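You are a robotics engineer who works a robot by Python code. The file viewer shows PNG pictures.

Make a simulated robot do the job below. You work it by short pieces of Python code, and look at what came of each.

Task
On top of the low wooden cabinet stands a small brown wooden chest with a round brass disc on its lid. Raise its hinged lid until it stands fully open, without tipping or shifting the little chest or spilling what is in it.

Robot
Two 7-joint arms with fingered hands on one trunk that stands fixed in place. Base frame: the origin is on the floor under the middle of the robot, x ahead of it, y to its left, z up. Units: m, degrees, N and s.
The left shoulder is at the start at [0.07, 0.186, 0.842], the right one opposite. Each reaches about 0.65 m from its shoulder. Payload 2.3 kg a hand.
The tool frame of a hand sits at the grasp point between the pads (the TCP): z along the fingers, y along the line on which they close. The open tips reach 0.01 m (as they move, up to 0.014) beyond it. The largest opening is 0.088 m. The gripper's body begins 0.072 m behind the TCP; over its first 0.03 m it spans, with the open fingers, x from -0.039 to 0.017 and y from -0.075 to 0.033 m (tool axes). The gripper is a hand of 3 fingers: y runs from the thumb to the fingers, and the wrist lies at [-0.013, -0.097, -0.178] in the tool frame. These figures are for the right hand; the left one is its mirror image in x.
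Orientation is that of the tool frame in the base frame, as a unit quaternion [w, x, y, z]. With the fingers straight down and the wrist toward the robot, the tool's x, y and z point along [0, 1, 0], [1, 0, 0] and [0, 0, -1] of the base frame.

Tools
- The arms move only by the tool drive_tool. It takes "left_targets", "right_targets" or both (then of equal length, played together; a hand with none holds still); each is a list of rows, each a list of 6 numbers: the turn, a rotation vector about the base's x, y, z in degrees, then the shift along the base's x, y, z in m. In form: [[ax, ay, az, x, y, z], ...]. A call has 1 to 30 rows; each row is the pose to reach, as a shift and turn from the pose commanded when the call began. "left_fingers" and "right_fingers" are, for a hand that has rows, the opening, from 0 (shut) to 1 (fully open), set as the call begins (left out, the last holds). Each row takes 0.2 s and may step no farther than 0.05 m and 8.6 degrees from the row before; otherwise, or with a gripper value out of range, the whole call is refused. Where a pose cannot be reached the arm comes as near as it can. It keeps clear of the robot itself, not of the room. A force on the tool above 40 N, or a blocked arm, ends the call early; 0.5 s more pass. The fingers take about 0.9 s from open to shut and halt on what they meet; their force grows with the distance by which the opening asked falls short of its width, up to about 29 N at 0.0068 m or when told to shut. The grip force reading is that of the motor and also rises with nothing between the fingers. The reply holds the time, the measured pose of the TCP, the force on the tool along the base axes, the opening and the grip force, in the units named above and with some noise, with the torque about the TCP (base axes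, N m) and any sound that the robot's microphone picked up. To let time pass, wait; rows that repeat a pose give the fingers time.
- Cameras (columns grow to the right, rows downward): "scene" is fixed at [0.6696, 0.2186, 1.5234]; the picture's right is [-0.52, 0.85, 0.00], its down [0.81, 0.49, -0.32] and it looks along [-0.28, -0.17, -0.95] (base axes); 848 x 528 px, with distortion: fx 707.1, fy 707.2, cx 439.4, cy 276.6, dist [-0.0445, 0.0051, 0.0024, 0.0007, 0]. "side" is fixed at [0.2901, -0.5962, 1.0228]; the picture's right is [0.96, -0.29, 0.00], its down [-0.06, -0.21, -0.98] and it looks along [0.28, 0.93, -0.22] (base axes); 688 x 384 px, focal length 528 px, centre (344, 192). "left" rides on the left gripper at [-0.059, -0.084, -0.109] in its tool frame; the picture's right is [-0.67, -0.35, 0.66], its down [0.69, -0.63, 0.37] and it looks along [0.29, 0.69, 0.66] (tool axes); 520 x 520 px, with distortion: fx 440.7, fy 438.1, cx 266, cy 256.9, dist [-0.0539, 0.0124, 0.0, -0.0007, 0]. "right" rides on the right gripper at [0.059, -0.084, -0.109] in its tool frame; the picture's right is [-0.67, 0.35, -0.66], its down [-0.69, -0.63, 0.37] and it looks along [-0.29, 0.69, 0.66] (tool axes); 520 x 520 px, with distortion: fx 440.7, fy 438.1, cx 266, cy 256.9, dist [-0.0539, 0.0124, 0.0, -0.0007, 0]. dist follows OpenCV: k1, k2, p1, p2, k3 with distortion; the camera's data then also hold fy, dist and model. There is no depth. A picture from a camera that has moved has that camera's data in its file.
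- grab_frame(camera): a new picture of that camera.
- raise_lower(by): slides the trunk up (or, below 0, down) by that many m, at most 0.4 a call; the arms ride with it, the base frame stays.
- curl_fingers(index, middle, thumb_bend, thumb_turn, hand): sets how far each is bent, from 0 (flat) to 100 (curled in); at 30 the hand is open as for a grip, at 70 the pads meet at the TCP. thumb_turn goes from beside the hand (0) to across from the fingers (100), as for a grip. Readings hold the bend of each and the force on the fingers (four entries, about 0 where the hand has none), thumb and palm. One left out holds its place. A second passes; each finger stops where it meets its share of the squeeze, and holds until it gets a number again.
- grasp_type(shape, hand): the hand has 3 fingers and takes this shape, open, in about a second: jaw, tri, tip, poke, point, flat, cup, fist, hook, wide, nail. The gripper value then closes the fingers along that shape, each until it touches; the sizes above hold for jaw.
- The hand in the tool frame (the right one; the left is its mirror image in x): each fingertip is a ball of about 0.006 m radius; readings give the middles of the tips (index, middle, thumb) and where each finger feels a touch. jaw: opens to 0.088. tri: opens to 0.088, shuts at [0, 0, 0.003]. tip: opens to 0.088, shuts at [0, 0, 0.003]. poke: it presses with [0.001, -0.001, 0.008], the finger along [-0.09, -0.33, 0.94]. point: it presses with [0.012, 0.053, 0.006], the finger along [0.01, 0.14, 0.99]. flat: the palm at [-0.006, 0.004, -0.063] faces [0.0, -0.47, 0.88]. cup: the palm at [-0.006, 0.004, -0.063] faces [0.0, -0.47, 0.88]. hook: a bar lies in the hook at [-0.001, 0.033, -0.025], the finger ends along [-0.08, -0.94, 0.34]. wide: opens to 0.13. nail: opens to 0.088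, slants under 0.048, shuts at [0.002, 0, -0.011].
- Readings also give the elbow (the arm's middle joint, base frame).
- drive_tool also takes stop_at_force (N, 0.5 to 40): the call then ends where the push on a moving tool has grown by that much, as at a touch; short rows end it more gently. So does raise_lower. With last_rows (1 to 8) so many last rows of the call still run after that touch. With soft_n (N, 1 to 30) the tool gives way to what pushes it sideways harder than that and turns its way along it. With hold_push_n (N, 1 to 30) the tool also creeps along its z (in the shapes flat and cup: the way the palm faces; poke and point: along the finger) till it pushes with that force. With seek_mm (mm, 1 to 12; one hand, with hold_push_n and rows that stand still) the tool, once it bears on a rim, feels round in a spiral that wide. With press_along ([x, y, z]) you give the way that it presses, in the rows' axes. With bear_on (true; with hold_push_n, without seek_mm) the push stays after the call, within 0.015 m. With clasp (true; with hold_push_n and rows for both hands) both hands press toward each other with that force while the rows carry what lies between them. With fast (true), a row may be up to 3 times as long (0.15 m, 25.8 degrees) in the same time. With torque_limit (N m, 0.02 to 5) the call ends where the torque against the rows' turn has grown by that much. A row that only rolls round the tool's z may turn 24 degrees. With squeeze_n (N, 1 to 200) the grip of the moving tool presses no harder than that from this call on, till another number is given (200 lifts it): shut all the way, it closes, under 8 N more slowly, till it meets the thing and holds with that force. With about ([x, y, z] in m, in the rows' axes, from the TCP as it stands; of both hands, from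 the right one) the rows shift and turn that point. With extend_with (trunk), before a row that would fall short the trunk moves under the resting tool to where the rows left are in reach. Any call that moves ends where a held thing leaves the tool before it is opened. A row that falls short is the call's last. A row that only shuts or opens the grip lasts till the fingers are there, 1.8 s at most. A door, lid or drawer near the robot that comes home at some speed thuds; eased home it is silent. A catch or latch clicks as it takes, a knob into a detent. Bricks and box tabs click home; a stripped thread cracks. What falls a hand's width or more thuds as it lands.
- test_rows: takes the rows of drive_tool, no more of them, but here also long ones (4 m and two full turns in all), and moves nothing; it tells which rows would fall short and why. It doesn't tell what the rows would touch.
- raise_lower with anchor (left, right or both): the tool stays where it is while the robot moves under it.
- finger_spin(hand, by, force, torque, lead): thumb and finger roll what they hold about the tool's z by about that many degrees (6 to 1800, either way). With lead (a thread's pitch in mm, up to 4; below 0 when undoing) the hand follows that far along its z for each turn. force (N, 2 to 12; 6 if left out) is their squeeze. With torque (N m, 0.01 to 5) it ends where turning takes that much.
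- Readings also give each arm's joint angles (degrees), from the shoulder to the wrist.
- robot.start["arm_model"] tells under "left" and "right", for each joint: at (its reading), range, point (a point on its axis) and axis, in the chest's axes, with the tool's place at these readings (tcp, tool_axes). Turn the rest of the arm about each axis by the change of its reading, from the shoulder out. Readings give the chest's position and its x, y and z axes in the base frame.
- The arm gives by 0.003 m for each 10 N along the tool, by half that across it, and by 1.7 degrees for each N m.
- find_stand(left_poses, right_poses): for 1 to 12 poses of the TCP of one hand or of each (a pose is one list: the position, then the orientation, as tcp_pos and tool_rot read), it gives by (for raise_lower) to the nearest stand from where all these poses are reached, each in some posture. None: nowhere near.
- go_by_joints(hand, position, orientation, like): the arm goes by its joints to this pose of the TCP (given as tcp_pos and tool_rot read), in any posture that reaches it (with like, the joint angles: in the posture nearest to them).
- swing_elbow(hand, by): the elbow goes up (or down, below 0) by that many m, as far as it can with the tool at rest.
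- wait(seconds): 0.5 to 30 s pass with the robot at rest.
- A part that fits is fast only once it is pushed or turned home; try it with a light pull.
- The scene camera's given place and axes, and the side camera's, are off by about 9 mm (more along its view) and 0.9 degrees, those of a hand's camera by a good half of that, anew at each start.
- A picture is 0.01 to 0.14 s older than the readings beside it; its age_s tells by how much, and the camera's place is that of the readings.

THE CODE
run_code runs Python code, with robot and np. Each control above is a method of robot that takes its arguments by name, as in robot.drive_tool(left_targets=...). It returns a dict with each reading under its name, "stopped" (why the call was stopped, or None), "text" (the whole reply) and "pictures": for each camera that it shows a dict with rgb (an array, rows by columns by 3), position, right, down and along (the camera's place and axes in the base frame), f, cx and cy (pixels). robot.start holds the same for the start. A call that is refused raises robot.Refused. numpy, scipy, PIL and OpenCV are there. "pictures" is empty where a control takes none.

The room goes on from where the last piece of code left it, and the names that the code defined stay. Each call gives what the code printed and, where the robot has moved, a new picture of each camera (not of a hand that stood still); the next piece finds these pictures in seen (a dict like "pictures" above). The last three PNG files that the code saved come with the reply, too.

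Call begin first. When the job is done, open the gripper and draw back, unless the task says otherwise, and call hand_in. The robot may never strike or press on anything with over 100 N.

Request:
begin()

```text
The code runs in /workdir/runs/start0.
time: 0.0
left_tcp_pos: [0.3941, 0.2269, 0.9961]
left_tool_rot: [0.0, 0.707, 0.707, 0.0]
left_wrist_force: [-0.2, -0.4, 0.9]
left_torque: [0.01, 0.0, -0.02]
left_finger_gap: 0.0875
left_gripper_force: 0.0
left_shape: jaw
left_bend: [30.0, 30.0, 30.0, 97.0]
left_finger forces: [0.0, 0.0, 0.0, 0.0, 0.0, 0.1]
left_fingertips: [[-0.0049, 0.0488, 0.0019], [0.0092, 0.0499, 0.0038], [-0.0007, -0.0505, 0.0014]]
left_joint angles: [168.0, 27.6, 39.9, 60.0, -46.0, -87.4, 15.3]
left_elbow: [0.1302, 0.2783, 1.0438]
right_tcp_pos: [0.4195, -0.1503, 0.9189]
right_tool_rot: [0.0, 0.707, 0.707, 0.0]
right_wrist_force: [-0.5, -0.4, -0.8]
right_torque: [0.03, -0.02, -0.03]
right_finger_gap: 0.0877
right_gripper_force: 0.0
right_shape: jaw
right_bend: [30.0, 30.0, 30.0, 97.0]
right_finger forces: [0.0, 0.0, 0.1, 0.0, 0.0, 0.1]
right_fingertips: [[0.0048, 0.0491, 0.0017], [-0.0089, 0.0498, 0.0028], [0.0003, -0.0502, 0.0007]]
right_joint angles: [167.6, 22.4, 35.7, 84.4, -45.1, -65.6, 33.4]
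right_elbow: [0.1354, -0.2581, 1.0505]
trunk travel left (down, up): [-0.4, 0.44]
chest position: [0.0037, -0.0001, 0.8425]
chest axes: [[1.0, 0.0004, -0.0036], [-0.0004, 1.0, -0.0005], [0.0036, 0.0005, 1.0]]
at 0 s; pictures: scene, right, left, side
```

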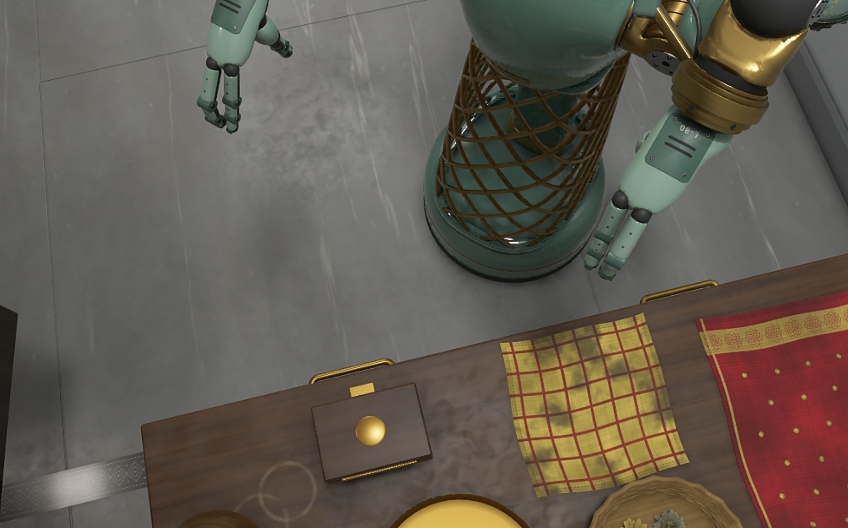

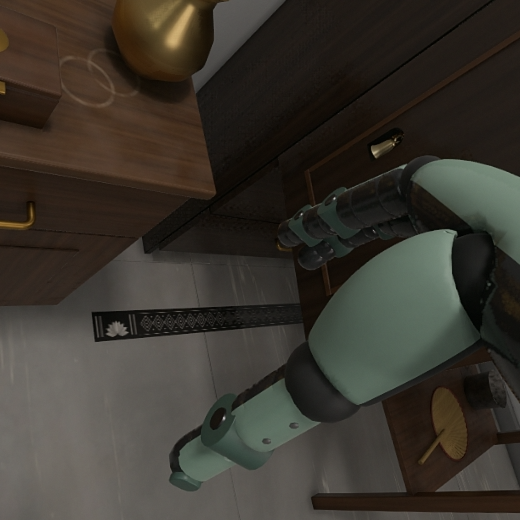

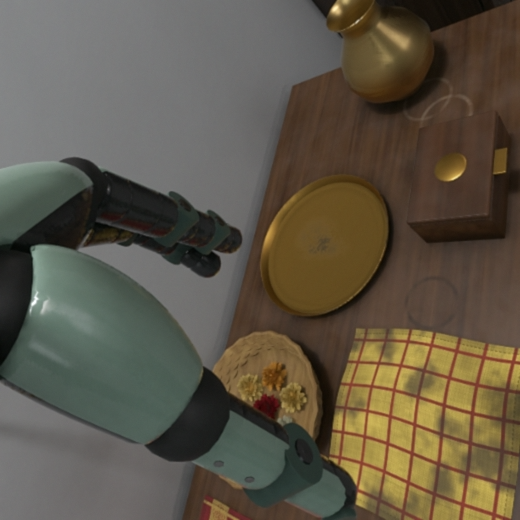

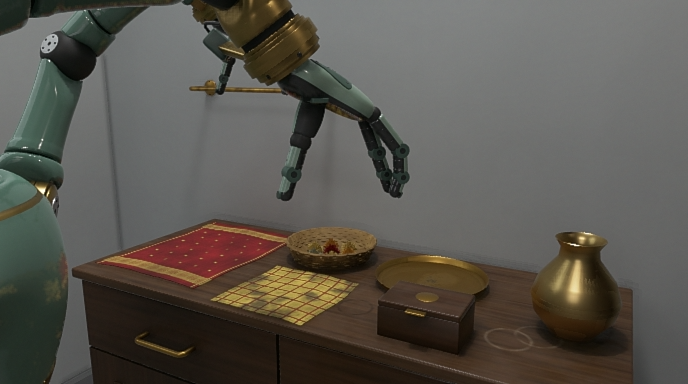

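```python
import cv2
from PIL import Image
S=robot.start
print(S.keys())
for k,p in S['pictures'].items():
    print(k,{a:(b if a!='rgb' else b.shape) for a,b in p.items()})
def crop(p,x0,y0,x1,y1,s,name):
    im=Image.fromarray(p['rgb'][y0:y1,x0:x1]).resize(((x1-x0)*s,(y1-y0)*s),Image.BICUBIC); im.save(name)
P=S['pictures']
crop(P['scene'],290,345,450,505,6,'a.png')
crop(P['side'],360,260,500,370,7,'b.png')
crop(P['left'],390,95,520,255,6,'c.png')
print(S['arm_model'])
```

```text
dict_keys(['stopped', 'text', 'time', 'left_tcp_pos', 'left_tool_rot', 'left_wrist_force', 'left_torque', 'left_finger_gap', 'left_gripper_force', 'left_shape', 'left_bend', 'left_finger forces', 'left_fingertips', 'left_joint angles', 'left_elbow', 'right_tcp_pos', 'right_tool_rot', 'right_wrist_force', 'right_torque', 'right_finger_gap', 'right_gripper_force', 'right_shape', 'right_bend', 'right_finger forces', 'right_fingertips', 'right_joint angles', 'right_elbow', 'trunk travel left (down, up)', 'chest position', 'chest axes', 'pictures', 'arm_model'])
scene {'position': array([0.6696, 0.2186, 1.5234]), 'right': array([-0.5192,  0.8547,  0.    ]), 'down': array([ 0.8084,  0.4911, -0.3246]), 'along': array([-0.2774, -0.1685, -0.9458]), 'f': 707.1, 'cx': 439.4, 'cy': 276.6, 'fy': 707.2, 'dist': array([-0.0445,  0.0051,  0.0024,  0.0007,  0.    ]), 'model': 'radial', 'age_s': 0.078, 'rgb': (528, 848, 3)}
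right {'position': array([ 0.335 , -0.0918,  1.0278]), 'right': array([ 0.349 , -0.669 ,  0.6561]), 'down': array([-0.6294, -0.6861, -0.3649]), 'along': array([ 0.6943, -0.2856, -0.6606]), 'f': 440.7, 'cx': 266.0, 'cy': 256.9, 'fy': 438.1, 'dist': array([-0.0539,  0.0124,  0.    , -0.0007,  0.    ]), 'model': 'radial', 'age_s': 0.04, 'rgb': (520, 520, 3)}
left {'position': array([0.311 , 0.169 , 1.1045]), 'right': array([-0.3478, -0.6715, -0.6544]), 'down': array([-0.632 ,  0.6835, -0.3653]), 'along': array([ 0.6926,  0.2865, -0.662 ]), 'f': 440.7, 'cx': 266.0, 'cy': 256.9, 'fy': 438.1, 'dist': array([-0.0539,  0.0124,  0.    , -0.0007,  0.    ]), 'model': 'radial', 'age_s': 0.038, 'rgb': (520, 520, 3)}
side {'position': array([ 0.2901, -0.5962,  1.0228]), 'right': array([ 0.9568, -0.2908,  0.    ]), 'down': array([-0.0634, -0.2087, -0.9759]), 'along': array([ 0.2838,  0.9338, -0.2181]), 'f': 527.5, 'cx': 344.0, 'cy': 192.0, 'age_s': 0.102, 'rgb': (384, 688, 3)}
{'left': {'at': [168.0, 27.58, 39.91, 59.99, -45.97, -87.44, 15.25], 'range': [[-66.0, 170.0], [-23.0, 147.0], [-147.0, 147.0], [2.0, 144.0], [-164.0, 164.0], [-115.0, 115.0], [-172.0, 172.0]], 'point': [[0.067, 0.1318, 0.0], [0.067, 0.1856, 0.0], [0.0794, 0.2173, 0.0596], [0.1271, 0.2783, 0.2017], [0.175, 0.2764, 0.2546], [0.2889, 0.2389, 0.3336], [0.3223, 0.239, 0.2899]], 'axis': [[0.0, -1.0, -0.0005], [-0.9789, -0.0001, 0.2044], [-0.1812, -0.4626, -0.8679], [0.5554, 0.6801, -0.4785], [-0.7934, 0.2612, -0.5498], [-0.2071, -0.9652, -0.1596], [-0.6073, -0.0011, 0.7945]], 'slides': [False, False, False, False, False, False, False], 'tcp': [0.3871, 0.2264, 0.1564], 'tool_axes': [[-0.002, 1.0, -0.0001], [1.0, 0.002, 0.0069], [0.0069, -0.0001, -1.0]]}, 'right': {'at': [167.57, 22.35, 35.73, 84.36, -45.11, -65.6, 33.36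], 'range': [[-66.0, 170.0], [-23.0, 147.0], [-147.0, 147.0], [2.0, 144.0], [-164.0, 164.0], [-115.0, 115.0], [-172.0, 172.0]], 'point': [[0.067, -0.1326, -0.0001], [0.067, -0.1863, -0.0001], [0.0804, -0.2125, 0.0619], [0.1311, -0.261, 0.2077], [0.1915, -0.2371, 0.2374], [0.3144, -0.1653, 0.2566], [0.3478, -0.1653, 0.2129]], 'axis': [[0.0, -1.0, -0.0005], [0.9773, 0.0001, -0.2117], [0.1958, -0.3807, 0.9037], [-0.5054, 0.7506, 0.4257], [0.8555, 0.5001, 0.1341], [0.4362, -0.8357, 0.3335], [0.6073, 0.0, -0.7944]], 'slides': [False, False, False, False, False, False, False], 'tcp': [0.4125, -0.1526, 0.0795], 'tool_axes': [[0.0007, 1.0, 0.0005], [1.0, -0.0007, 0.0069], [0.0069, 0.0005, -1.0]]}}
at 0 s; pictures: a.png, b.png, c.png
```

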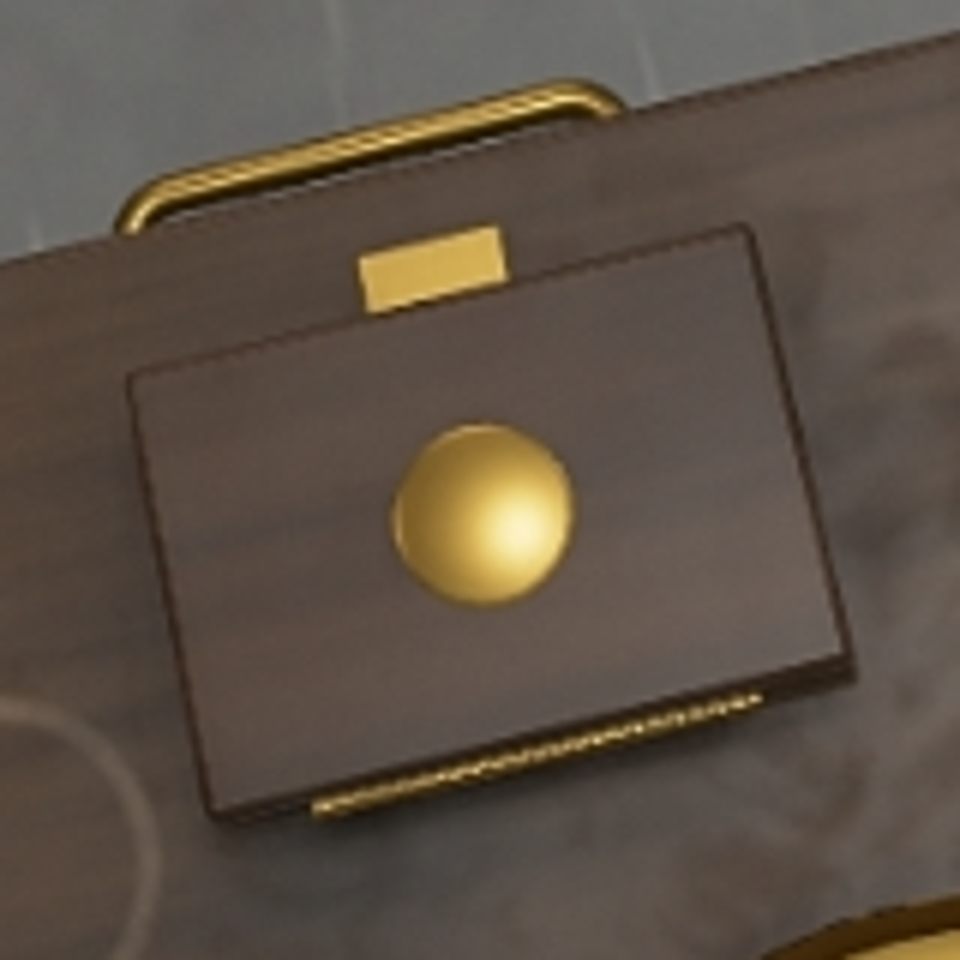

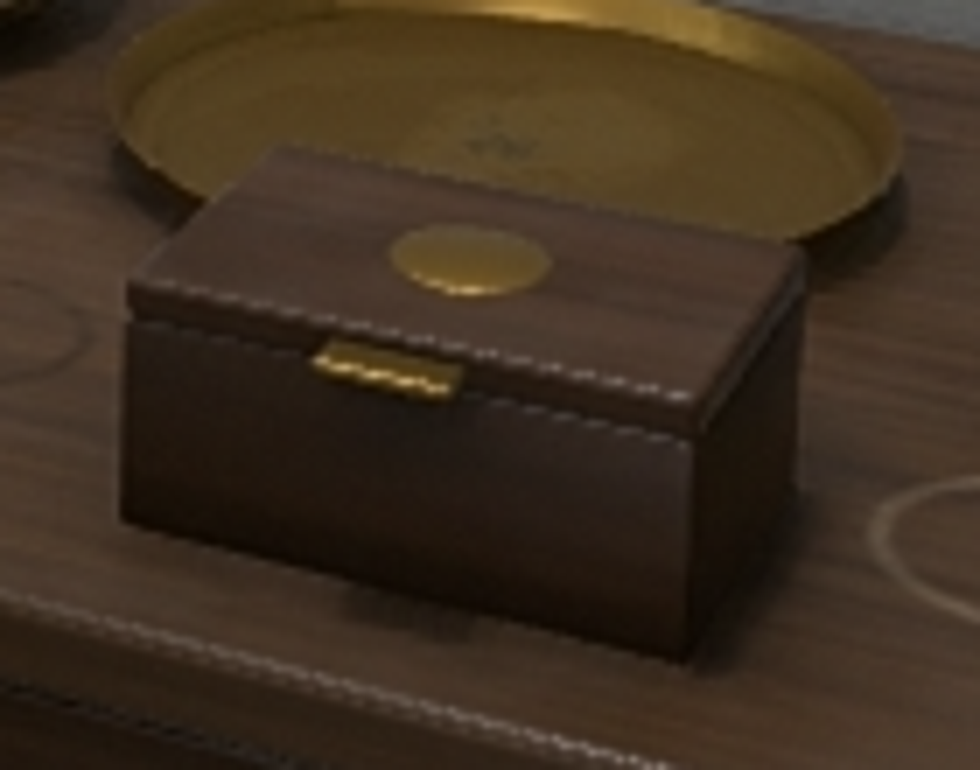

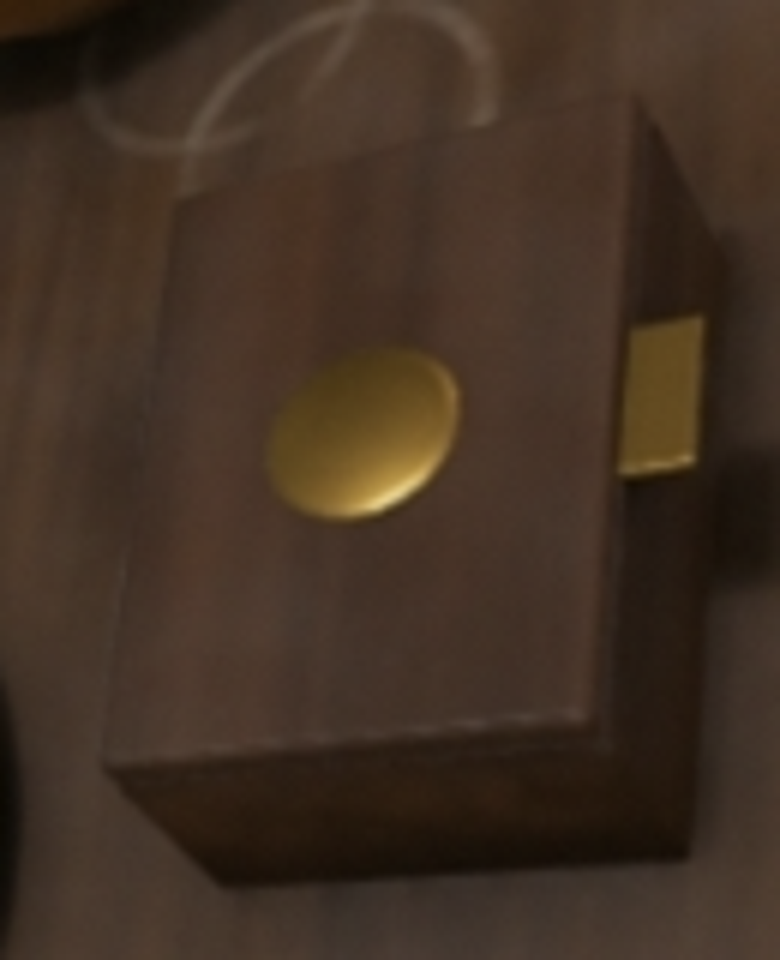

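```python
from scipy.spatial.transform import Rotation as Rot
from scipy.optimize import least_squares
np.set_printoptions(precision=4,suppress=True,linewidth=150)
def Kd(p):
    return np.array([[p['f'],0,p['cx']],[0,p.get('fy',p['f']),p['cy']],[0,0,1.]]), np.array(p.get('dist',np.zeros(5)),float)
def ray(p,uv):
    K,d=Kd(p)
    n=cv2.undistortPoints(np.array([[uv]],float),K,d)[0,0]
    v=n[0]*p['right']+n[1]*p['down']+p['along']
    return np.array(p['position']),v/np.linalg.norm(v)
def proj(p,X):
    K,d=Kd(p); X=np.atleast_2d(X)-p['position']
    c=np.stack([X@p['right'],X@p['down'],X@p['along']],1)
    return cv2.projectPoints(c,np.zeros(3),np.zeros(3),K,d)[0][:,0]
def tri(obs):
    A=np.zeros((3,3));b=np.zeros(3);rs=[ray(p,uv) for p,uv in obs]
    for o,v in rs:
        M=np.eye(3)-np.outer(v,v);A+=M;b+=M@o
    X=np.linalg.solve(A,b)
    return X,[round(float(np.linalg.norm(np.cross(X-o,v))),4) for o,v in rs]
def onz(p,uv,z):
    o,v=ray(p,uv);return o+v*(z-o[2])/v[2]
def U(x0,y0,s): return lambda u,v:(x0+(u+.5)/s-.5,y0+(v+.5)/s-.5)
a=U(290,345,6);b=U(360,260,7);c=U(390,95,6)
O={'FR':dict(scene=a(128,377),side=b(697,400),left=c(637,95)),
'FL':dict(scene=a(748,225),side=b(128,280),left=c(595,720)),
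'BL':dict(scene=a(848,655),side=b(280,145),left=c(103,765)),
'BR':dict(scene=a(210,815),side=b(805,248),left=c(177,200)),
'disc':dict(scene=a(483,514),side=b(470,261),left=c(363,434)),
'tabR':dict(scene=a(358,256),side=b(450,388),left=c(706,315)),
'tabL':dict(scene=a(499,226),side=b(313,360),left=c(695,460)),
'bFL':dict(side=b(122,520),left=c(690,858)),
'bFR':dict(side=b(688,660),left=c(722,260)),
}
T={}
for k,o in O.items():
    T[k],e=tri([(P[n],uv) for n,uv in o.items()]);print(k,T[k],e)
print(np.linalg.norm(T['FR']-T['FL']),np.linalg.norm(T['FR']-T['BR']))
```

```text
FR [0.6474 0.0242 0.6868] [0.0053, 0.0038, 0.0041]
FL [0.5578 0.1131 0.6866] [0.0046, 0.0032, 0.0035]
BL [0.6188 0.1741 0.6877] [0.005, 0.0038, 0.0044]
BR [0.7082 0.0853 0.6877] [0.0057, 0.0044, 0.0054]
disc [0.6331 0.0993 0.6877] [0.0051, 0.0037, 0.0046]
tabR [0.6039 0.0491 0.684 ] [0.0056, 0.004, 0.0038]
tabL [0.5835 0.07   0.6838] [0.0047, 0.0032, 0.0039]
bFL [0.5616 0.115  0.6257] [0.0013, 0.0013]
bFR [0.6538 0.0243 0.626 ] [0.002, 0.002]
0.12623314172799283 0.08617340307946994
at 0 s; pictures: none, as the robot has not moved
```

```python
for uv in [(142,425),(500,338),(846,255)]: print('edge',onz(P['scene'],uv,0.625))
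def Rq(q): return Rot.from_quat([q[1],q[2],q[3],q[0]])
def qR(R):
    q=R.as_quat();return [q[3],q[0],q[1],q[2]]
def tips(r,h='left'):
    return np.array(r[h+'_tcp_pos'])+Rq(r[h+'_tool_rot']).apply(np.array(r[h+'_fingertips']))
r=robot.grasp_type(shape='flat',hand='left');print(r['left_bend'],r['left_fingertips'])
r=robot.curl_fingers(index=10,middle=100,hand='left');print(r['text'])
```

```text
edge [ 0.7705 -0.1602  0.625 ]
edge [0.4374 0.1701 0.625 ]
edge [0.0879 0.5202 0.625 ]
[0.0, 4.0, 33.0, 20.0] [[-0.0101, 0.0794, -0.0189], [0.0084, 0.0846, -0.0124], [-0.0416, 0.042, -0.0375]]
time: 3.0
left_tcp_pos: [0.3917, 0.2275, 0.9959]
left_tool_rot: [0.0, 0.707, 0.707, -0.001]
left_wrist_force: [-0.1, 1.4, -0.9]
left_mean force: [0.0, -0.1, 0.19]
left_torque: [-0.02, -0.01, -0.02]
left_finger_gap: 0.0303
left_gripper_force: 0.1
left_shape: fingers
left_bend: [9.0, 82.0, 33.0, 11.0]
left_finger forces: [0.1, 0.0, 0.0, 0.1, 0.0, 0.0]
left_fingertips: [[-0.0092, 0.071, -0.0117], [0.0083, -0.0165, -0.0155], [-0.0334, 0.048, -0.0403]]
left_joint angles: [168.3, 27.7, 39.8, 60.4, -45.9, -87.5, 15.5]
left_elbow: [0.1288, 0.2803, 1.0477]
right_tcp_pos: [0.4196, -0.1504, 0.919]
right_tool_rot: [-0.001, 0.707, 0.707, -0.001]
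right_wrist_force: [0.4, 0.2, -0.8]
right_mean force: [-0.03, -0.09, -0.07]
right_torque: [-0.04, -0.01, 0.0]
right_finger_gap: 0.0877
right_gripper_force: 0.1
right_shape: jaw
right_bend: [30.0, 30.0, 30.0, 97.0]
right_finger forces: [0.0, 0.0, 0.1, 0.0, 0.1, 0.1]
right_fingertips: [[0.0048, 0.0491, 0.0017], [-0.0089, 0.0498, 0.0028], [0.0003, -0.0502, 0.0007]]
right_joint angles: [167.4, 22.3, 35.8, 84.1, -45.1, -65.7, 33.2]
right_elbow: [0.1354, -0.2581, 1.0505]
trunk travel left (down, up): [-0.4, 0.44]
chest position: [0.0035, -0.0001, 0.8425]
chest axes: [[1.0, 0.0, -0.0035], [0.0, 1.0, -0.0005], [0.0035, 0.0005, 1.0]]
at 3 s; pictures: scene, left, side
```

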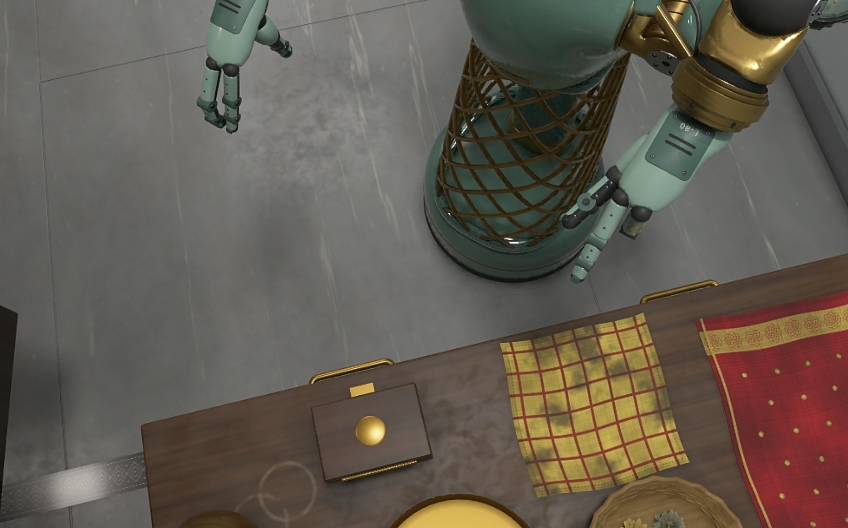

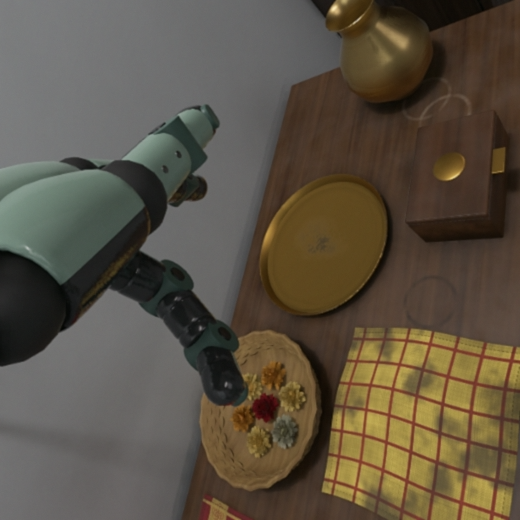

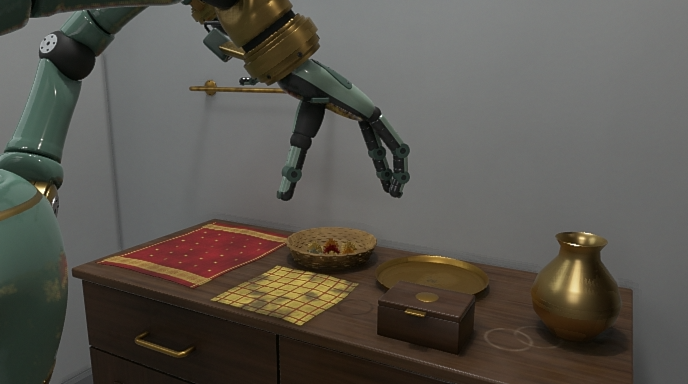

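```python
r=robot.grasp_type(shape='point',hand='left');print(r['left_bend'],r['left_fingertips'])
g=robot.grab_frame(camera='left');Image.fromarray(g['pictures']['left']['rgb']).save('a.png')
r=robot.curl_fingers(index=0,hand='left');print(r['left_bend'],r['left_fingertips'])
```

```text
[28.0, 99.0, 100.0, 84.0] [[-0.0122, 0.0539, -0.0005], [0.0079, -0.0076, -0.047], [-0.0178, 0.028, -0.0228]]
[4.0, 100.0, 99.0, 88.0] [[-0.0082, 0.0751, -0.0149], [0.008, -0.0056, -0.0488], [-0.0147, 0.0262, -0.022]]
at 5 s; pictures: scene, left, side, a.png
```

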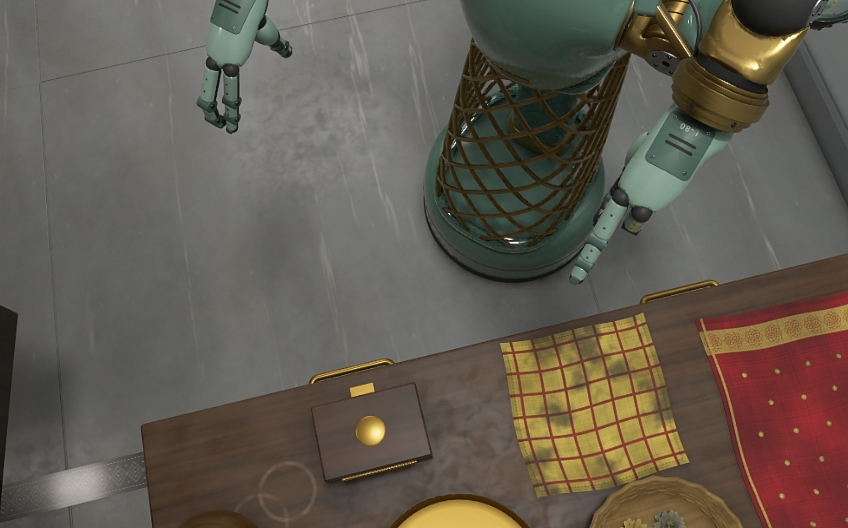

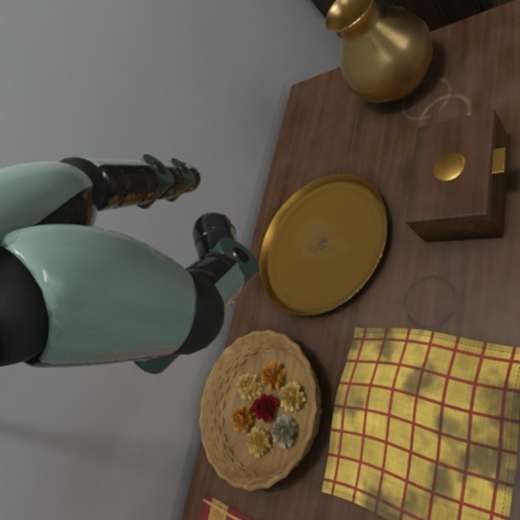

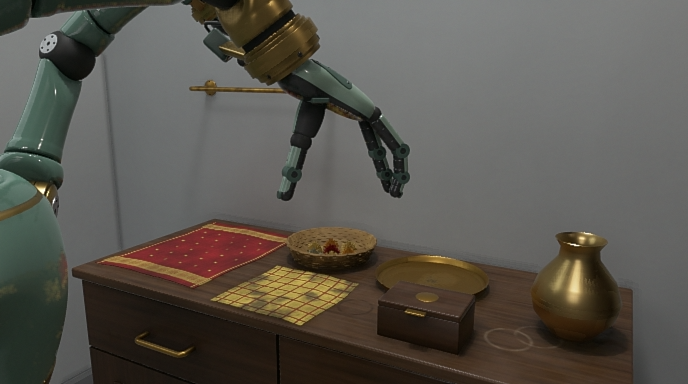

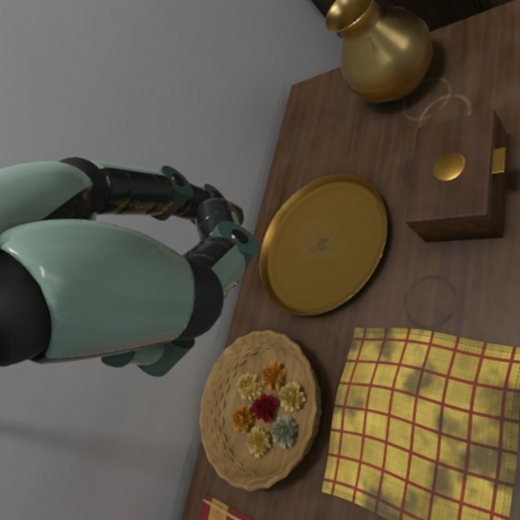

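```python
r=robot.wait(seconds=0.5);print(r['left_fingertips'])
TIP=np.array(r['left_fingertips'][0])
u=np.array([1,1,0])/2**.5; w=np.array([1,-1,0])/2**.5; Z=np.array([0,0,1.])
def Rhand(psi,pitch=0,roll=0):
    # finger yaw psi, pitch up, roll about finger
    a=np.radians(-48.7)
    z=np.array([np.cos(a),np.sin(a),0]);x=np.array([0,0,-1.]);y=np.cross(z,x)
    R0=Rot.from_matrix(np.stack([x,y,z],1))
    return Rot.from_euler('z',psi,degrees=True)*Rot.from_euler('y',-pitch,degrees=True)*Rot.from_euler('x',roll,degrees=True)*R0
def pose_tip(t,R): return list(np.array(t)-R.apply(TIP))+qR(R)
tab=(T['tabR']+T['tabL'])/2
poses=[pose_tip(tab-0.06*u+0.03*Z,Rhand(25)),pose_tip(tab-0.01*Z,Rhand(25)),pose_tip([0.63,0.095,0.75],Rhand(25)),pose_tip([0.69,0.155,0.76],Rhand(20))]
print(np.array(poses))
print(robot.find_stand(left_poses=poses))
def row_to(r,h,pos,R):
    return list((R*Rq(r[h+'_tool_rot']).inv()).as_rotvec(degrees=True))+list(np.array(pos)-r[h+'_tcp_pos'])
rows=[row_to(r,'left',p[:3],Rq(p[3:])) for p in poses]
print(np.array(rows))
print(robot.test_rows(left_targets=rows)['text'])
```

```text
[[-0.01, 0.0809, -0.0208], [0.008, -0.0056, -0.0488], [-0.0147, 0.0262, -0.022]]
[[ 0.5378 -0.0653  0.7039  0.692   0.1452  0.692  -0.1452]
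 [ 0.5802 -0.0229  0.6639  0.692   0.1452  0.692  -0.1452]
 [ 0.6165  0.0126  0.74    0.692   0.1452  0.692  -0.1452]
 [ 0.6694  0.0741  0.75    0.685   0.1753  0.685  -0.1753]]
{'stopped': None, 'text': 'by: -0.1', 'by': -0.1, 'pictures': {}}
[[-78.7968 -51.5446  51.6175   0.1459  -0.2929  -0.292 ]
 [-78.7968 -51.5446  51.6175   0.1883  -0.2505  -0.332 ]
 [-78.7968 -51.5446  51.6175   0.2246  -0.215   -0.2559]
 [-80.4292 -47.7374  47.8049   0.2775  -0.1535  -0.2459]]
left hand would fall short: row 1, 2, 3, 4 (row 1: joint 5, 7 at its end (1 is at the shoulder); short by 0.118 m and 29.0 degrees; another posture of the arm reaches the last pose; with extend_with the robot looks for a place from which the rows are in reach)
left fingertips at the last pose, as now bent (base frame): [[0.691, 0.155, 0.76], [0.625, 0.091, 0.742], [0.664, 0.107, 0.765]]
at 6 s; pictures: scene, left, side
```

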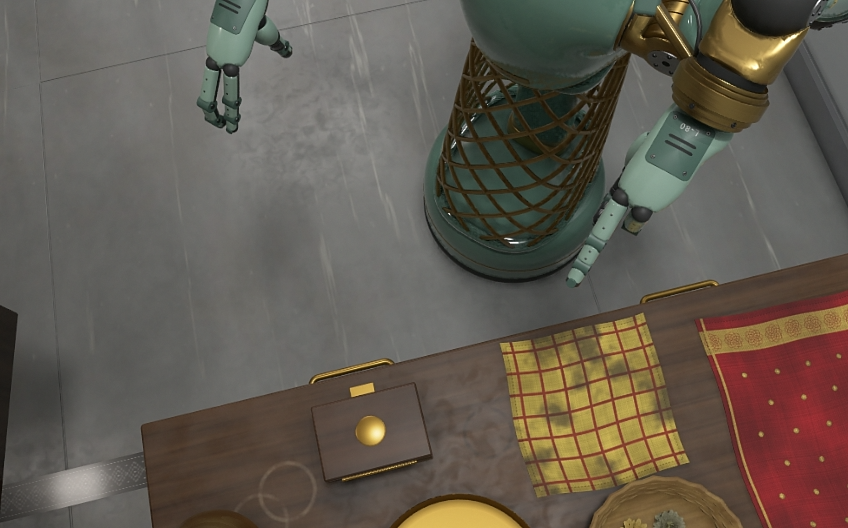

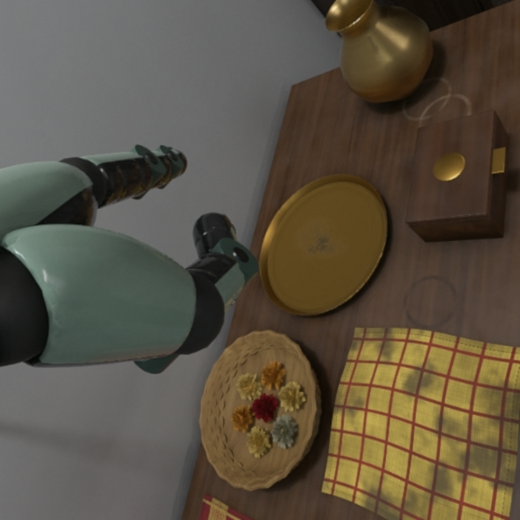

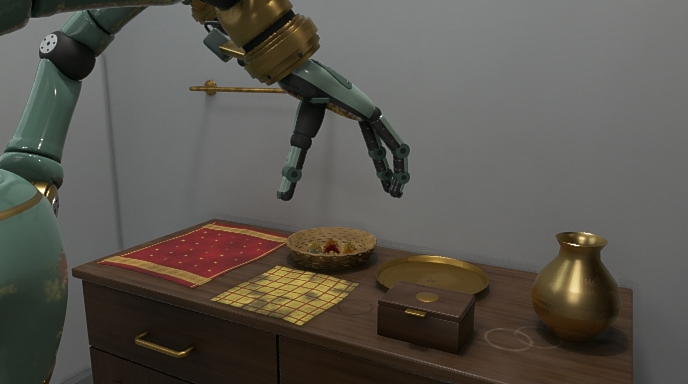

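```python
AM=S['arm_model']
def fk(h,q,chest):
    m=AM[h];R=Rot.identity();t=np.zeros(3);pts=[]
    for i in range(7):
        p=np.array(m['point'][i]);ax=np.array(m['axis'][i]);ax=ax/np.linalg.norm(ax)
        pts.append(R.apply(p)+t+chest)
        Ri=Rot.from_rotvec(ax*np.radians(q[i]-m['at'][i]))
        t=t+R.apply(p-Ri.apply(p));R=R*Ri
    return R.apply(m['tcp'])+t+chest,R*Rot.from_matrix(np.array(m['tool_axes']).T),np.array(pts)
ch=np.array(r['chest position'])
print(fk('left',r['left_joint angles'],ch)[0],r['left_tcp_pos'])
def ik(h,pose,chest,q0,wt=0.0002):
    rg=np.array(AM[h]['range']);mid=rg.mean(1);hw=(rg[:,1]-rg[:,0])/2
    Rt=Rq(pose[3:])
    def f(q):
        p,R,_=fk(h,q,chest)
        return np.r_[p-pose[:3],0.2*(R*Rt.inv()).as_rotvec(),wt*((q-mid)/hw)**3*5]
    s=least_squares(f,np.clip(q0,rg[:,0]+1,rg[:,1]-1),bounds=(rg[:,0],rg[:,1]),max_nfev=60,x_scale=50)
    return s.x,np.linalg.norm(s.fun[:6])
rng=np.random.default_rng(0)
rg=np.array(AM['left']['range'])
ch2=ch+[0,0,-0.08]
for i in range(8):
    q,e=ik('left',poses[1],ch2,rng.uniform(rg[:,0],rg[:,1]))
    print(q.round(0),round(e,4),fk('left',q,ch2)[2][[3,5]].round(3).tolist())
```

```text
[0.3893 0.2258 0.9989] [0.3919, 0.2276, 0.9959]
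[  63.  -23. -133.    2.  164.   44.   52.] 0.0825 [[0.272, 0.112, 0.68], [0.438, 0.018, 0.585]]
[ 100.  -19.   36.   64. -147.  -78. -137.] 0.0 [[0.282, 0.097, 0.781], [0.378, -0.04, 0.651]]
[ 100.  -19.   36.   64. -147.  -78. -137.] 0.0 [[0.282, 0.097, 0.781], [0.378, -0.04, 0.651]]
[ 71.  -4.  88.  64. -18.  83.   9.] 0.0 [[0.285, 0.147, 0.689], [0.378, -0.04, 0.651]]
[ 69.  -4.  92.  64. -21.  82.   6.] 0.0001 [[0.282, 0.147, 0.682], [0.378, -0.04, 0.651]]
[ 68.  -4.  93.  64. -22.  82.   5.] 0.0 [[0.282, 0.147, 0.679], [0.378, -0.04, 0.651]]
[ 100.  -19.   36.   64. -147.  -78. -137.] 0.0 [[0.282, 0.097, 0.781], [0.378, -0.04, 0.651]]
[ 100.  -19.   36.   64. -147.  -78. -137.] 0.0 [[0.282, 0.097, 0.781], [0.378, -0.04, 0.651]]
at 6 s; pictures: none, as the robot has not moved
```

```python
def lin(row,n): return [list(np.array(row)*(i+1)/n) for i in range(n)]
rows=lin([0,0,0,-0.08,-0.13,0.02],8)
print(robot.test_rows(right_targets=rows)['text'])
r=robot.drive_tool(right_targets=rows);print(r['stopped'],r['right_tcp_pos'],r['right_joint angles'])
pA=pose_tip([0.55,0.05,0.87],Rhand(15))
qA,e=ik('left',pA,ch,[80,0,80,64,-18,70,9]);print(qA,e)
q0=np.array(r['left_joint angles'])
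for s in np.linspace(0,1,9):
    p,R,pts=fk('left',q0+(qA-q0)*s,ch);print(round(s,2),p+R.apply(TIP),pts[3],pts[5])
```

```text
every row is in reach
right fingertips at the last pose, as now bent (base frame): [[0.387, -0.277, 0.937], [0.388, -0.291, 0.936], [0.288, -0.282, 0.938]]
None [0.3369, -0.2805, 0.9392] [171.1, 58.6, 58.4, 91.4, -68.5, -96.8, 27.9]
[105.4919   7.5508  74.4558 100.1763  13.9816  91.879   15.5583] 2.6034088408207423e-05
0.0 [0.4705 0.216  1.0205] [0.13   0.2783 1.0444] [0.2916 0.2384 1.1764]
0.12 [0.5207 0.1135 1.0232] [0.1573 0.2679 1.0389] [0.3313 0.1993 1.1398]
0.25 [0.543  0.0225 1.0298] [0.1839 0.2573 1.0293] [0.3609 0.161  1.0967]
0.38 [ 0.5513 -0.0405  1.0397] [0.2092 0.2467 1.0155] [0.3795 0.1244 1.0496]
0.5 [ 0.559  -0.0687  1.0449] [0.2323 0.236  0.998 ] [0.3867 0.0902 1.0014]
0.62 [ 0.5711 -0.0647  1.0333] [0.2528 0.2253 0.9771] [0.383  0.059  0.9549]
0.75 [ 0.5816 -0.037   0.997 ] [0.2701 0.2147 0.9532] [0.3695 0.0315 0.9124]
0.88 [0.5781 0.0042 0.9381] [0.2837 0.204  0.9269] [0.348  0.0081 0.8761]
1.0 [0.55 0.05 0.87] [0.2934 0.1935 0.8988] [ 0.3207 -0.0108  0.8473]
at 8 s; pictures: scene, right, side
```

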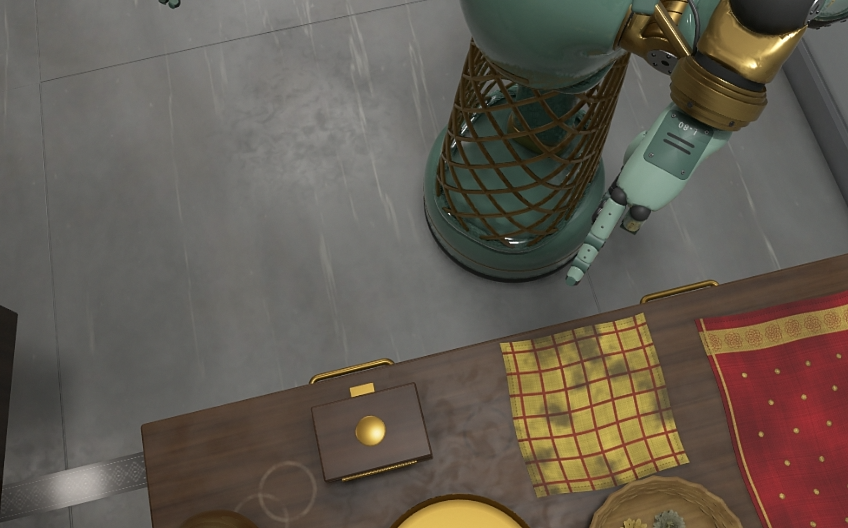

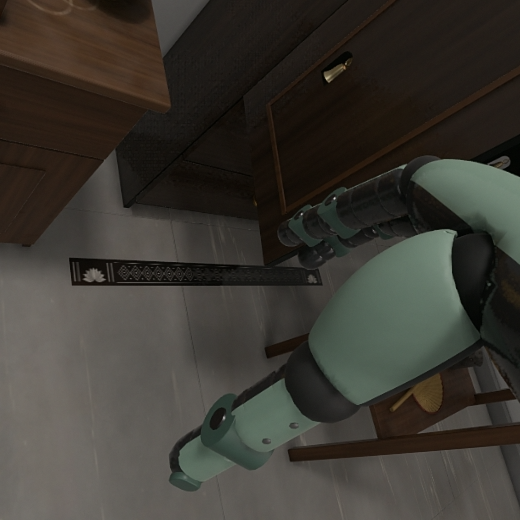

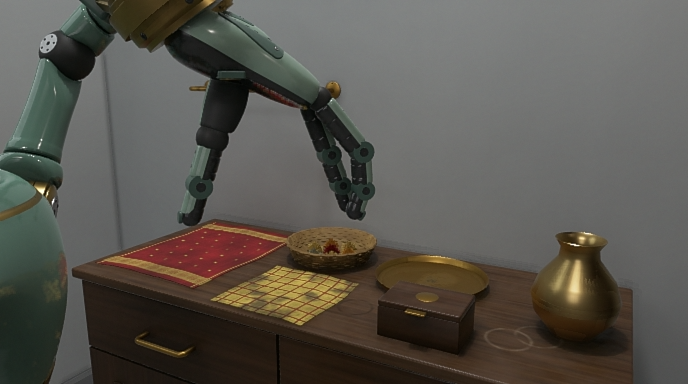

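```python
r=robot.go_by_joints(hand='left',position=pA[:3],orientation=pA[3:],like=list(qA));print(r['text']);print(tips(r))
```

```text
time: 12.1
left_tcp_pos: [0.5214, -0.0308, 0.8601]
left_tool_rot: [0.676, 0.207, 0.677, -0.206]
left_wrist_force: [-0.2, -0.2, 0.8]
left_torque: [0.01, -0.02, 0.0]
left_finger_gap: 0.039
left_gripper_force: 0.1
left_shape: fingers
left_bend: [0.0, 100.0, 99.0, 88.0]
left_finger forces: [0.0, 0.0, 0.0, 0.0, 0.0, 0.0]
left_fingertips: [[-0.0096, 0.0793, -0.0192], [0.008, -0.0056, -0.0488], [-0.0141, 0.0262, -0.0217]]
left_joint angles: [107.5, 7.5, 73.2, 101.4, 15.5, 92.1, 17.1]
left_elbow: [0.2903, 0.1934, 0.9045]
right_tcp_pos: [0.337, -0.2808, 0.9391]
right_tool_rot: [-0.001, 0.707, 0.707, -0.001]
right_wrist_force: [0.1, -0.1, -0.5]
right_torque: [0.0, 0.0, 0.04]
right_finger_gap: 0.0878
right_gripper_force: 0.1
right_shape: jaw
right_bend: [30.0, 30.0, 30.0, 97.0]
right_finger forces: [0.0, 0.0, 0.1, 0.0, 0.0, 0.0]
right_fingertips: [[0.0048, 0.0491, 0.0017], [-0.0089, 0.0498, 0.0028], [0.0003, -0.0502, 0.0007]]
right_joint angles: [171.3, 58.6, 58.4, 91.8, -68.4, -96.9, 28.2]
right_elbow: [0.1014, -0.3725, 0.9753]
trunk travel left (down, up): [-0.4, 0.44]
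chest position: [0.0026, -0.0008, 0.8433]
chest axes: [[1.0, 0.0, -0.0041], [0.0, 1.0, 0.0023], [0.0041, -0.0023, 1.0]]
[[ 0.5498  0.0457  0.8698]
 [ 0.4778 -0.0082  0.8522]
 [ 0.518   0.003   0.8743]]
at 12 s; pictures: scene, left, side
```

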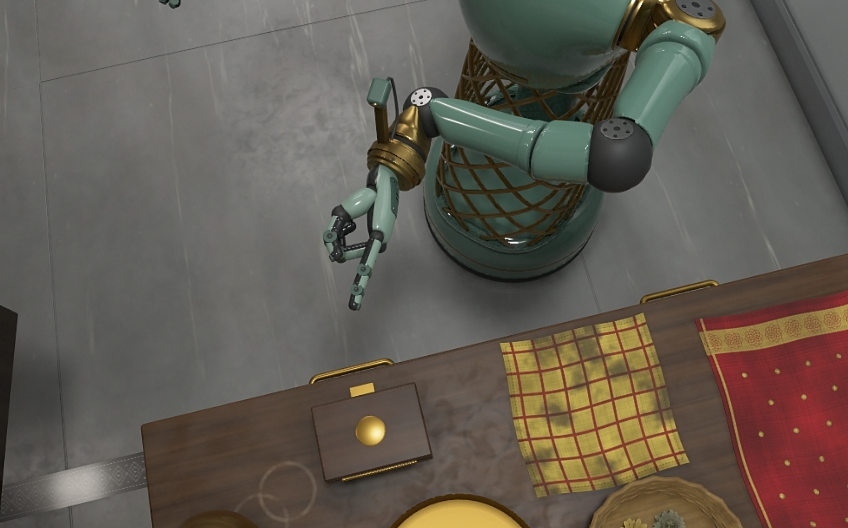

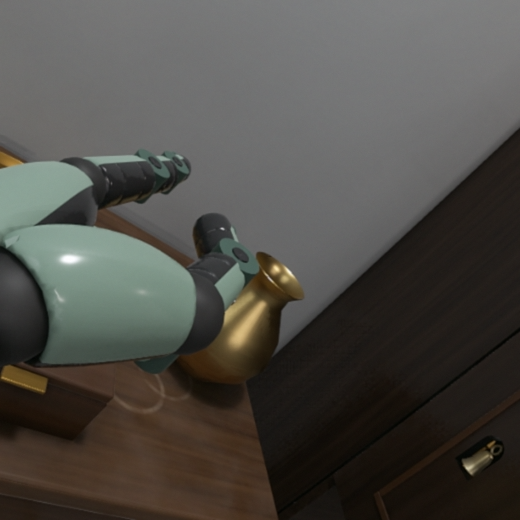

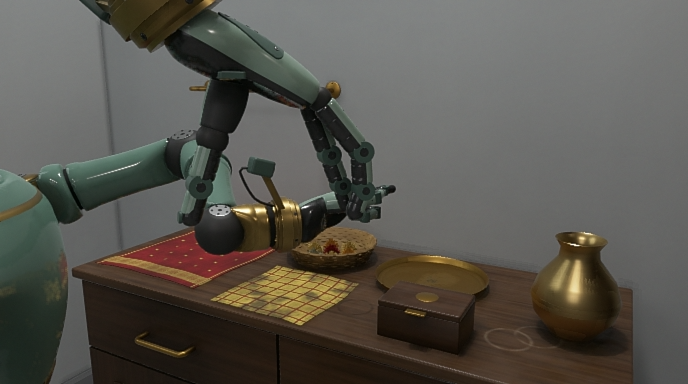

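```python
rows=lin([0,0,0,-0.09,-0.05,-0.02],6)
print(robot.test_rows(right_targets=rows)['text'])
r=robot.drive_tool(right_targets=rows);print(r['stopped'],r['right_tcp_pos'],r['right_joint angles'])
r=robot.raise_lower(by=-0.09);print(r['stopped'],tips(r)[0])
def rep(r):
    print('stop',r['stopped'],'tip',tips(r)[0],'F',r['left_wrist_force'],r.get('left_mean force'),'ff',r['left_finger forces'],'loc',r['left_fingertips'][0],'q',r['left_joint angles'])
    for l in r['text'].split('\n'):
        if any(k in l for k in ['touch','sound','heard','short','thud','click']): print('  !',l)
def rows_tip(r,t,R,step=0.015,astep=3):
    R0=Rq(r['left_tool_rot']);p0=np.array(r['left_tcp_pos']);loc=np.array(r['left_fingertips'][0]);t0=p0+R0.apply(loc)
    rv=(R*R0.inv()).as_rotvec(degrees=True)
    n=int(max(1,np.ceil(np.linalg.norm(np.array(t)-t0)/step),np.ceil(np.linalg.norm(rv)/astep)))
    rows=[]
    for i in range(1,n+1):
        s=i/n;Ri=Rot.from_rotvec(rv*s,degrees=True)*R0
        rows.append(list(rv*s)+list(t0+(np.array(t)-t0)*s-Ri.apply(loc)-p0))
    return rows
rows=rows_tip(r,tab-0.05*u+0.025*Z,Rhand(25))
t=robot.test_rows(left_targets=rows)['text'];print(t)
if 'every row' in t:
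    r=robot.drive_tool(left_targets=rows+rows[-1:]*2);rep(r);print(r['left_elbow'])
```

```text
right hand would fall short: row 5, 6 (row 5: joint 1, 6 at its end (1 is at the shoulder); short by 0.009 m and 0.0 degrees; another posture of the arm reaches the last pose; with extend_with the robot looks for a place from which the rows are in reach)
right fingertips at the last pose, as now bent (base frame): [[0.297, -0.327, 0.917], [0.298, -0.341, 0.916], [0.198, -0.332, 0.918]]
None [0.2708, -0.3213, 0.9238] [171.1, 75.2, 75.5, 101.3, -72.9, -115.2, 28.5]
None [0.5497 0.0455 0.7792]
every row is in reach
left fingertips at the last pose, as now bent (base frame): [[0.56, 0.027, 0.71], [0.499, -0.04, 0.692], [0.535, -0.021, 0.714]]
stop None tip [0.5594 0.0265 0.7103] F [0.6, -0.5, 0.4] [0.13, 0.29, -0.22] ff [0.1, 0.0, 0.0, 0.1, 0.0, 0.0] loc [-0.0096, 0.0793, -0.0192] q [94.3, -10.2, 67.8, 74.6, 12.4, 95.2, 21.0]
[0.2897, 0.1248, 0.7609]
at 17 s; pictures: scene, right, left, side
```

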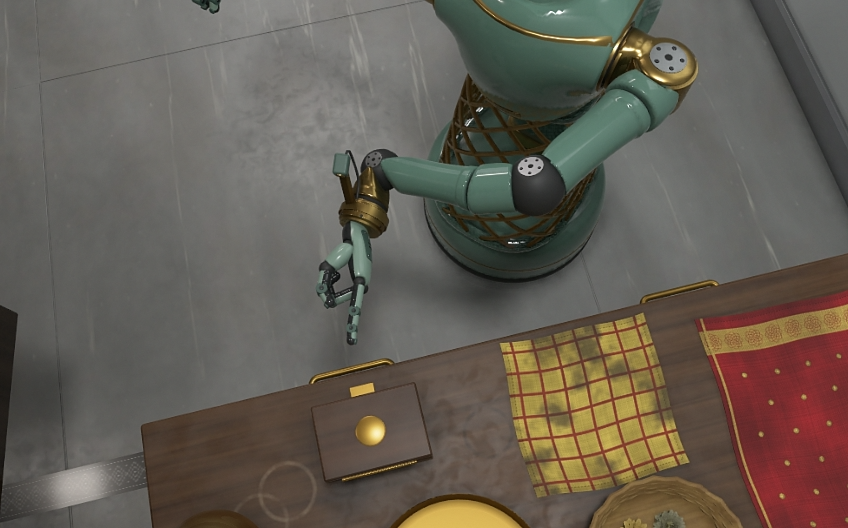

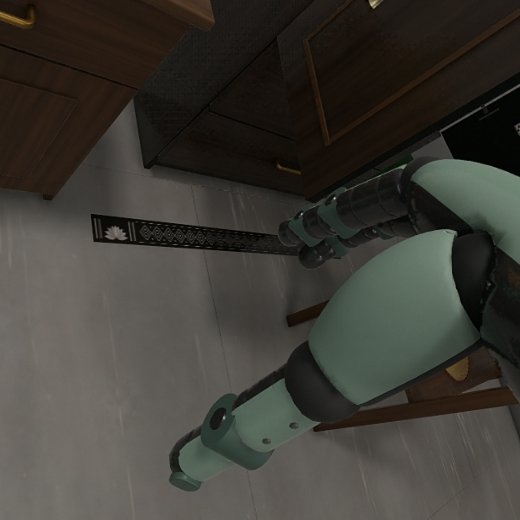

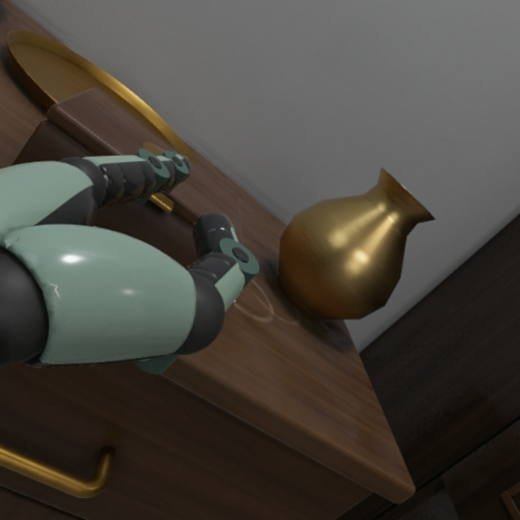

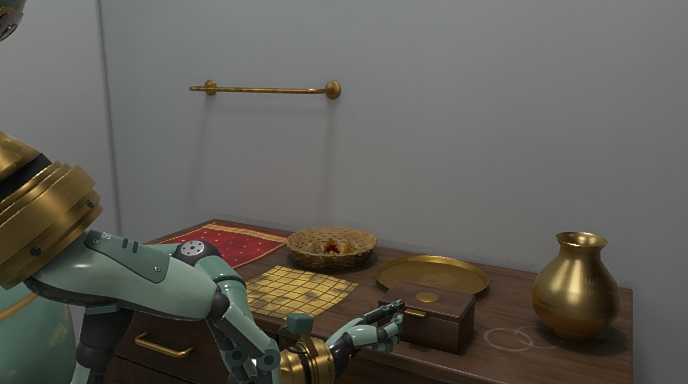

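```python
def view(p,X,half,s,name=None,marks=(),avg=None):
    c=proj(p,X)[0];H,W=p['rgb'].shape[:2]
    x0=int(np.clip(c[0]-half,0,W-2*half));y0=int(np.clip(c[1]-half,0,H-2*half))
    src=p['rgb'] if avg is None else avg
    im=cv2.resize(np.ascontiguousarray(src[y0:y0+2*half,x0:x0+2*half]),None,fx=s,fy=s,interpolation=cv2.INTER_CUBIC)
    im=(255*(im/255.)**0.65).astype(np.uint8)
    for m in marks:
        q=(proj(p,m)[0]-[x0,y0]+.5)*s-.5
        cv2.drawMarker(im,(int(q[0]),int(q[1])),(255,0,0),cv2.MARKER_CROSS,9,1)
    if name: Image.fromarray(im).save(name)
    print(name,'origin',x0,y0,'scale',s,[ ((proj(p,m)[0]-[x0,y0]+.5)*s-.5).round(0).tolist() for m in marks])
    return im
tp=tips(r)[0];V1=dict(seen);r1=r
mk=[tp,T['tabR'],T['tabL'],T['FL'],T['FR']]
view(seen['scene'],(tp+tab)/2,50,9,'a.png',mk);view(seen['side'],(tp+tab)/2,50,9,'b.png',mk);view(seen['left'],(tp+tab)/2,75,6,'c.png',mk);
```

```text
a.png origin 303 316 scale 9 [[414.0, 265.0], [394.0, 680.0], [611.0, 630.0], [988.0, 629.0], [49.0, 860.0]]
b.png origin 356 259 scale 9 [[397.0, 434.0], [594.0, 492.0], [426.0, 456.0], [188.0, 355.0], [913.0, 508.0]]
c.png origin 106 102 scale 6 [[539.0, 410.0], [524.0, 589.0], [260.0, 387.0], [-164.0, -30.0], [926.0, 816.0]]
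at 17 s; pictures: a.png, b.png, c.png
```

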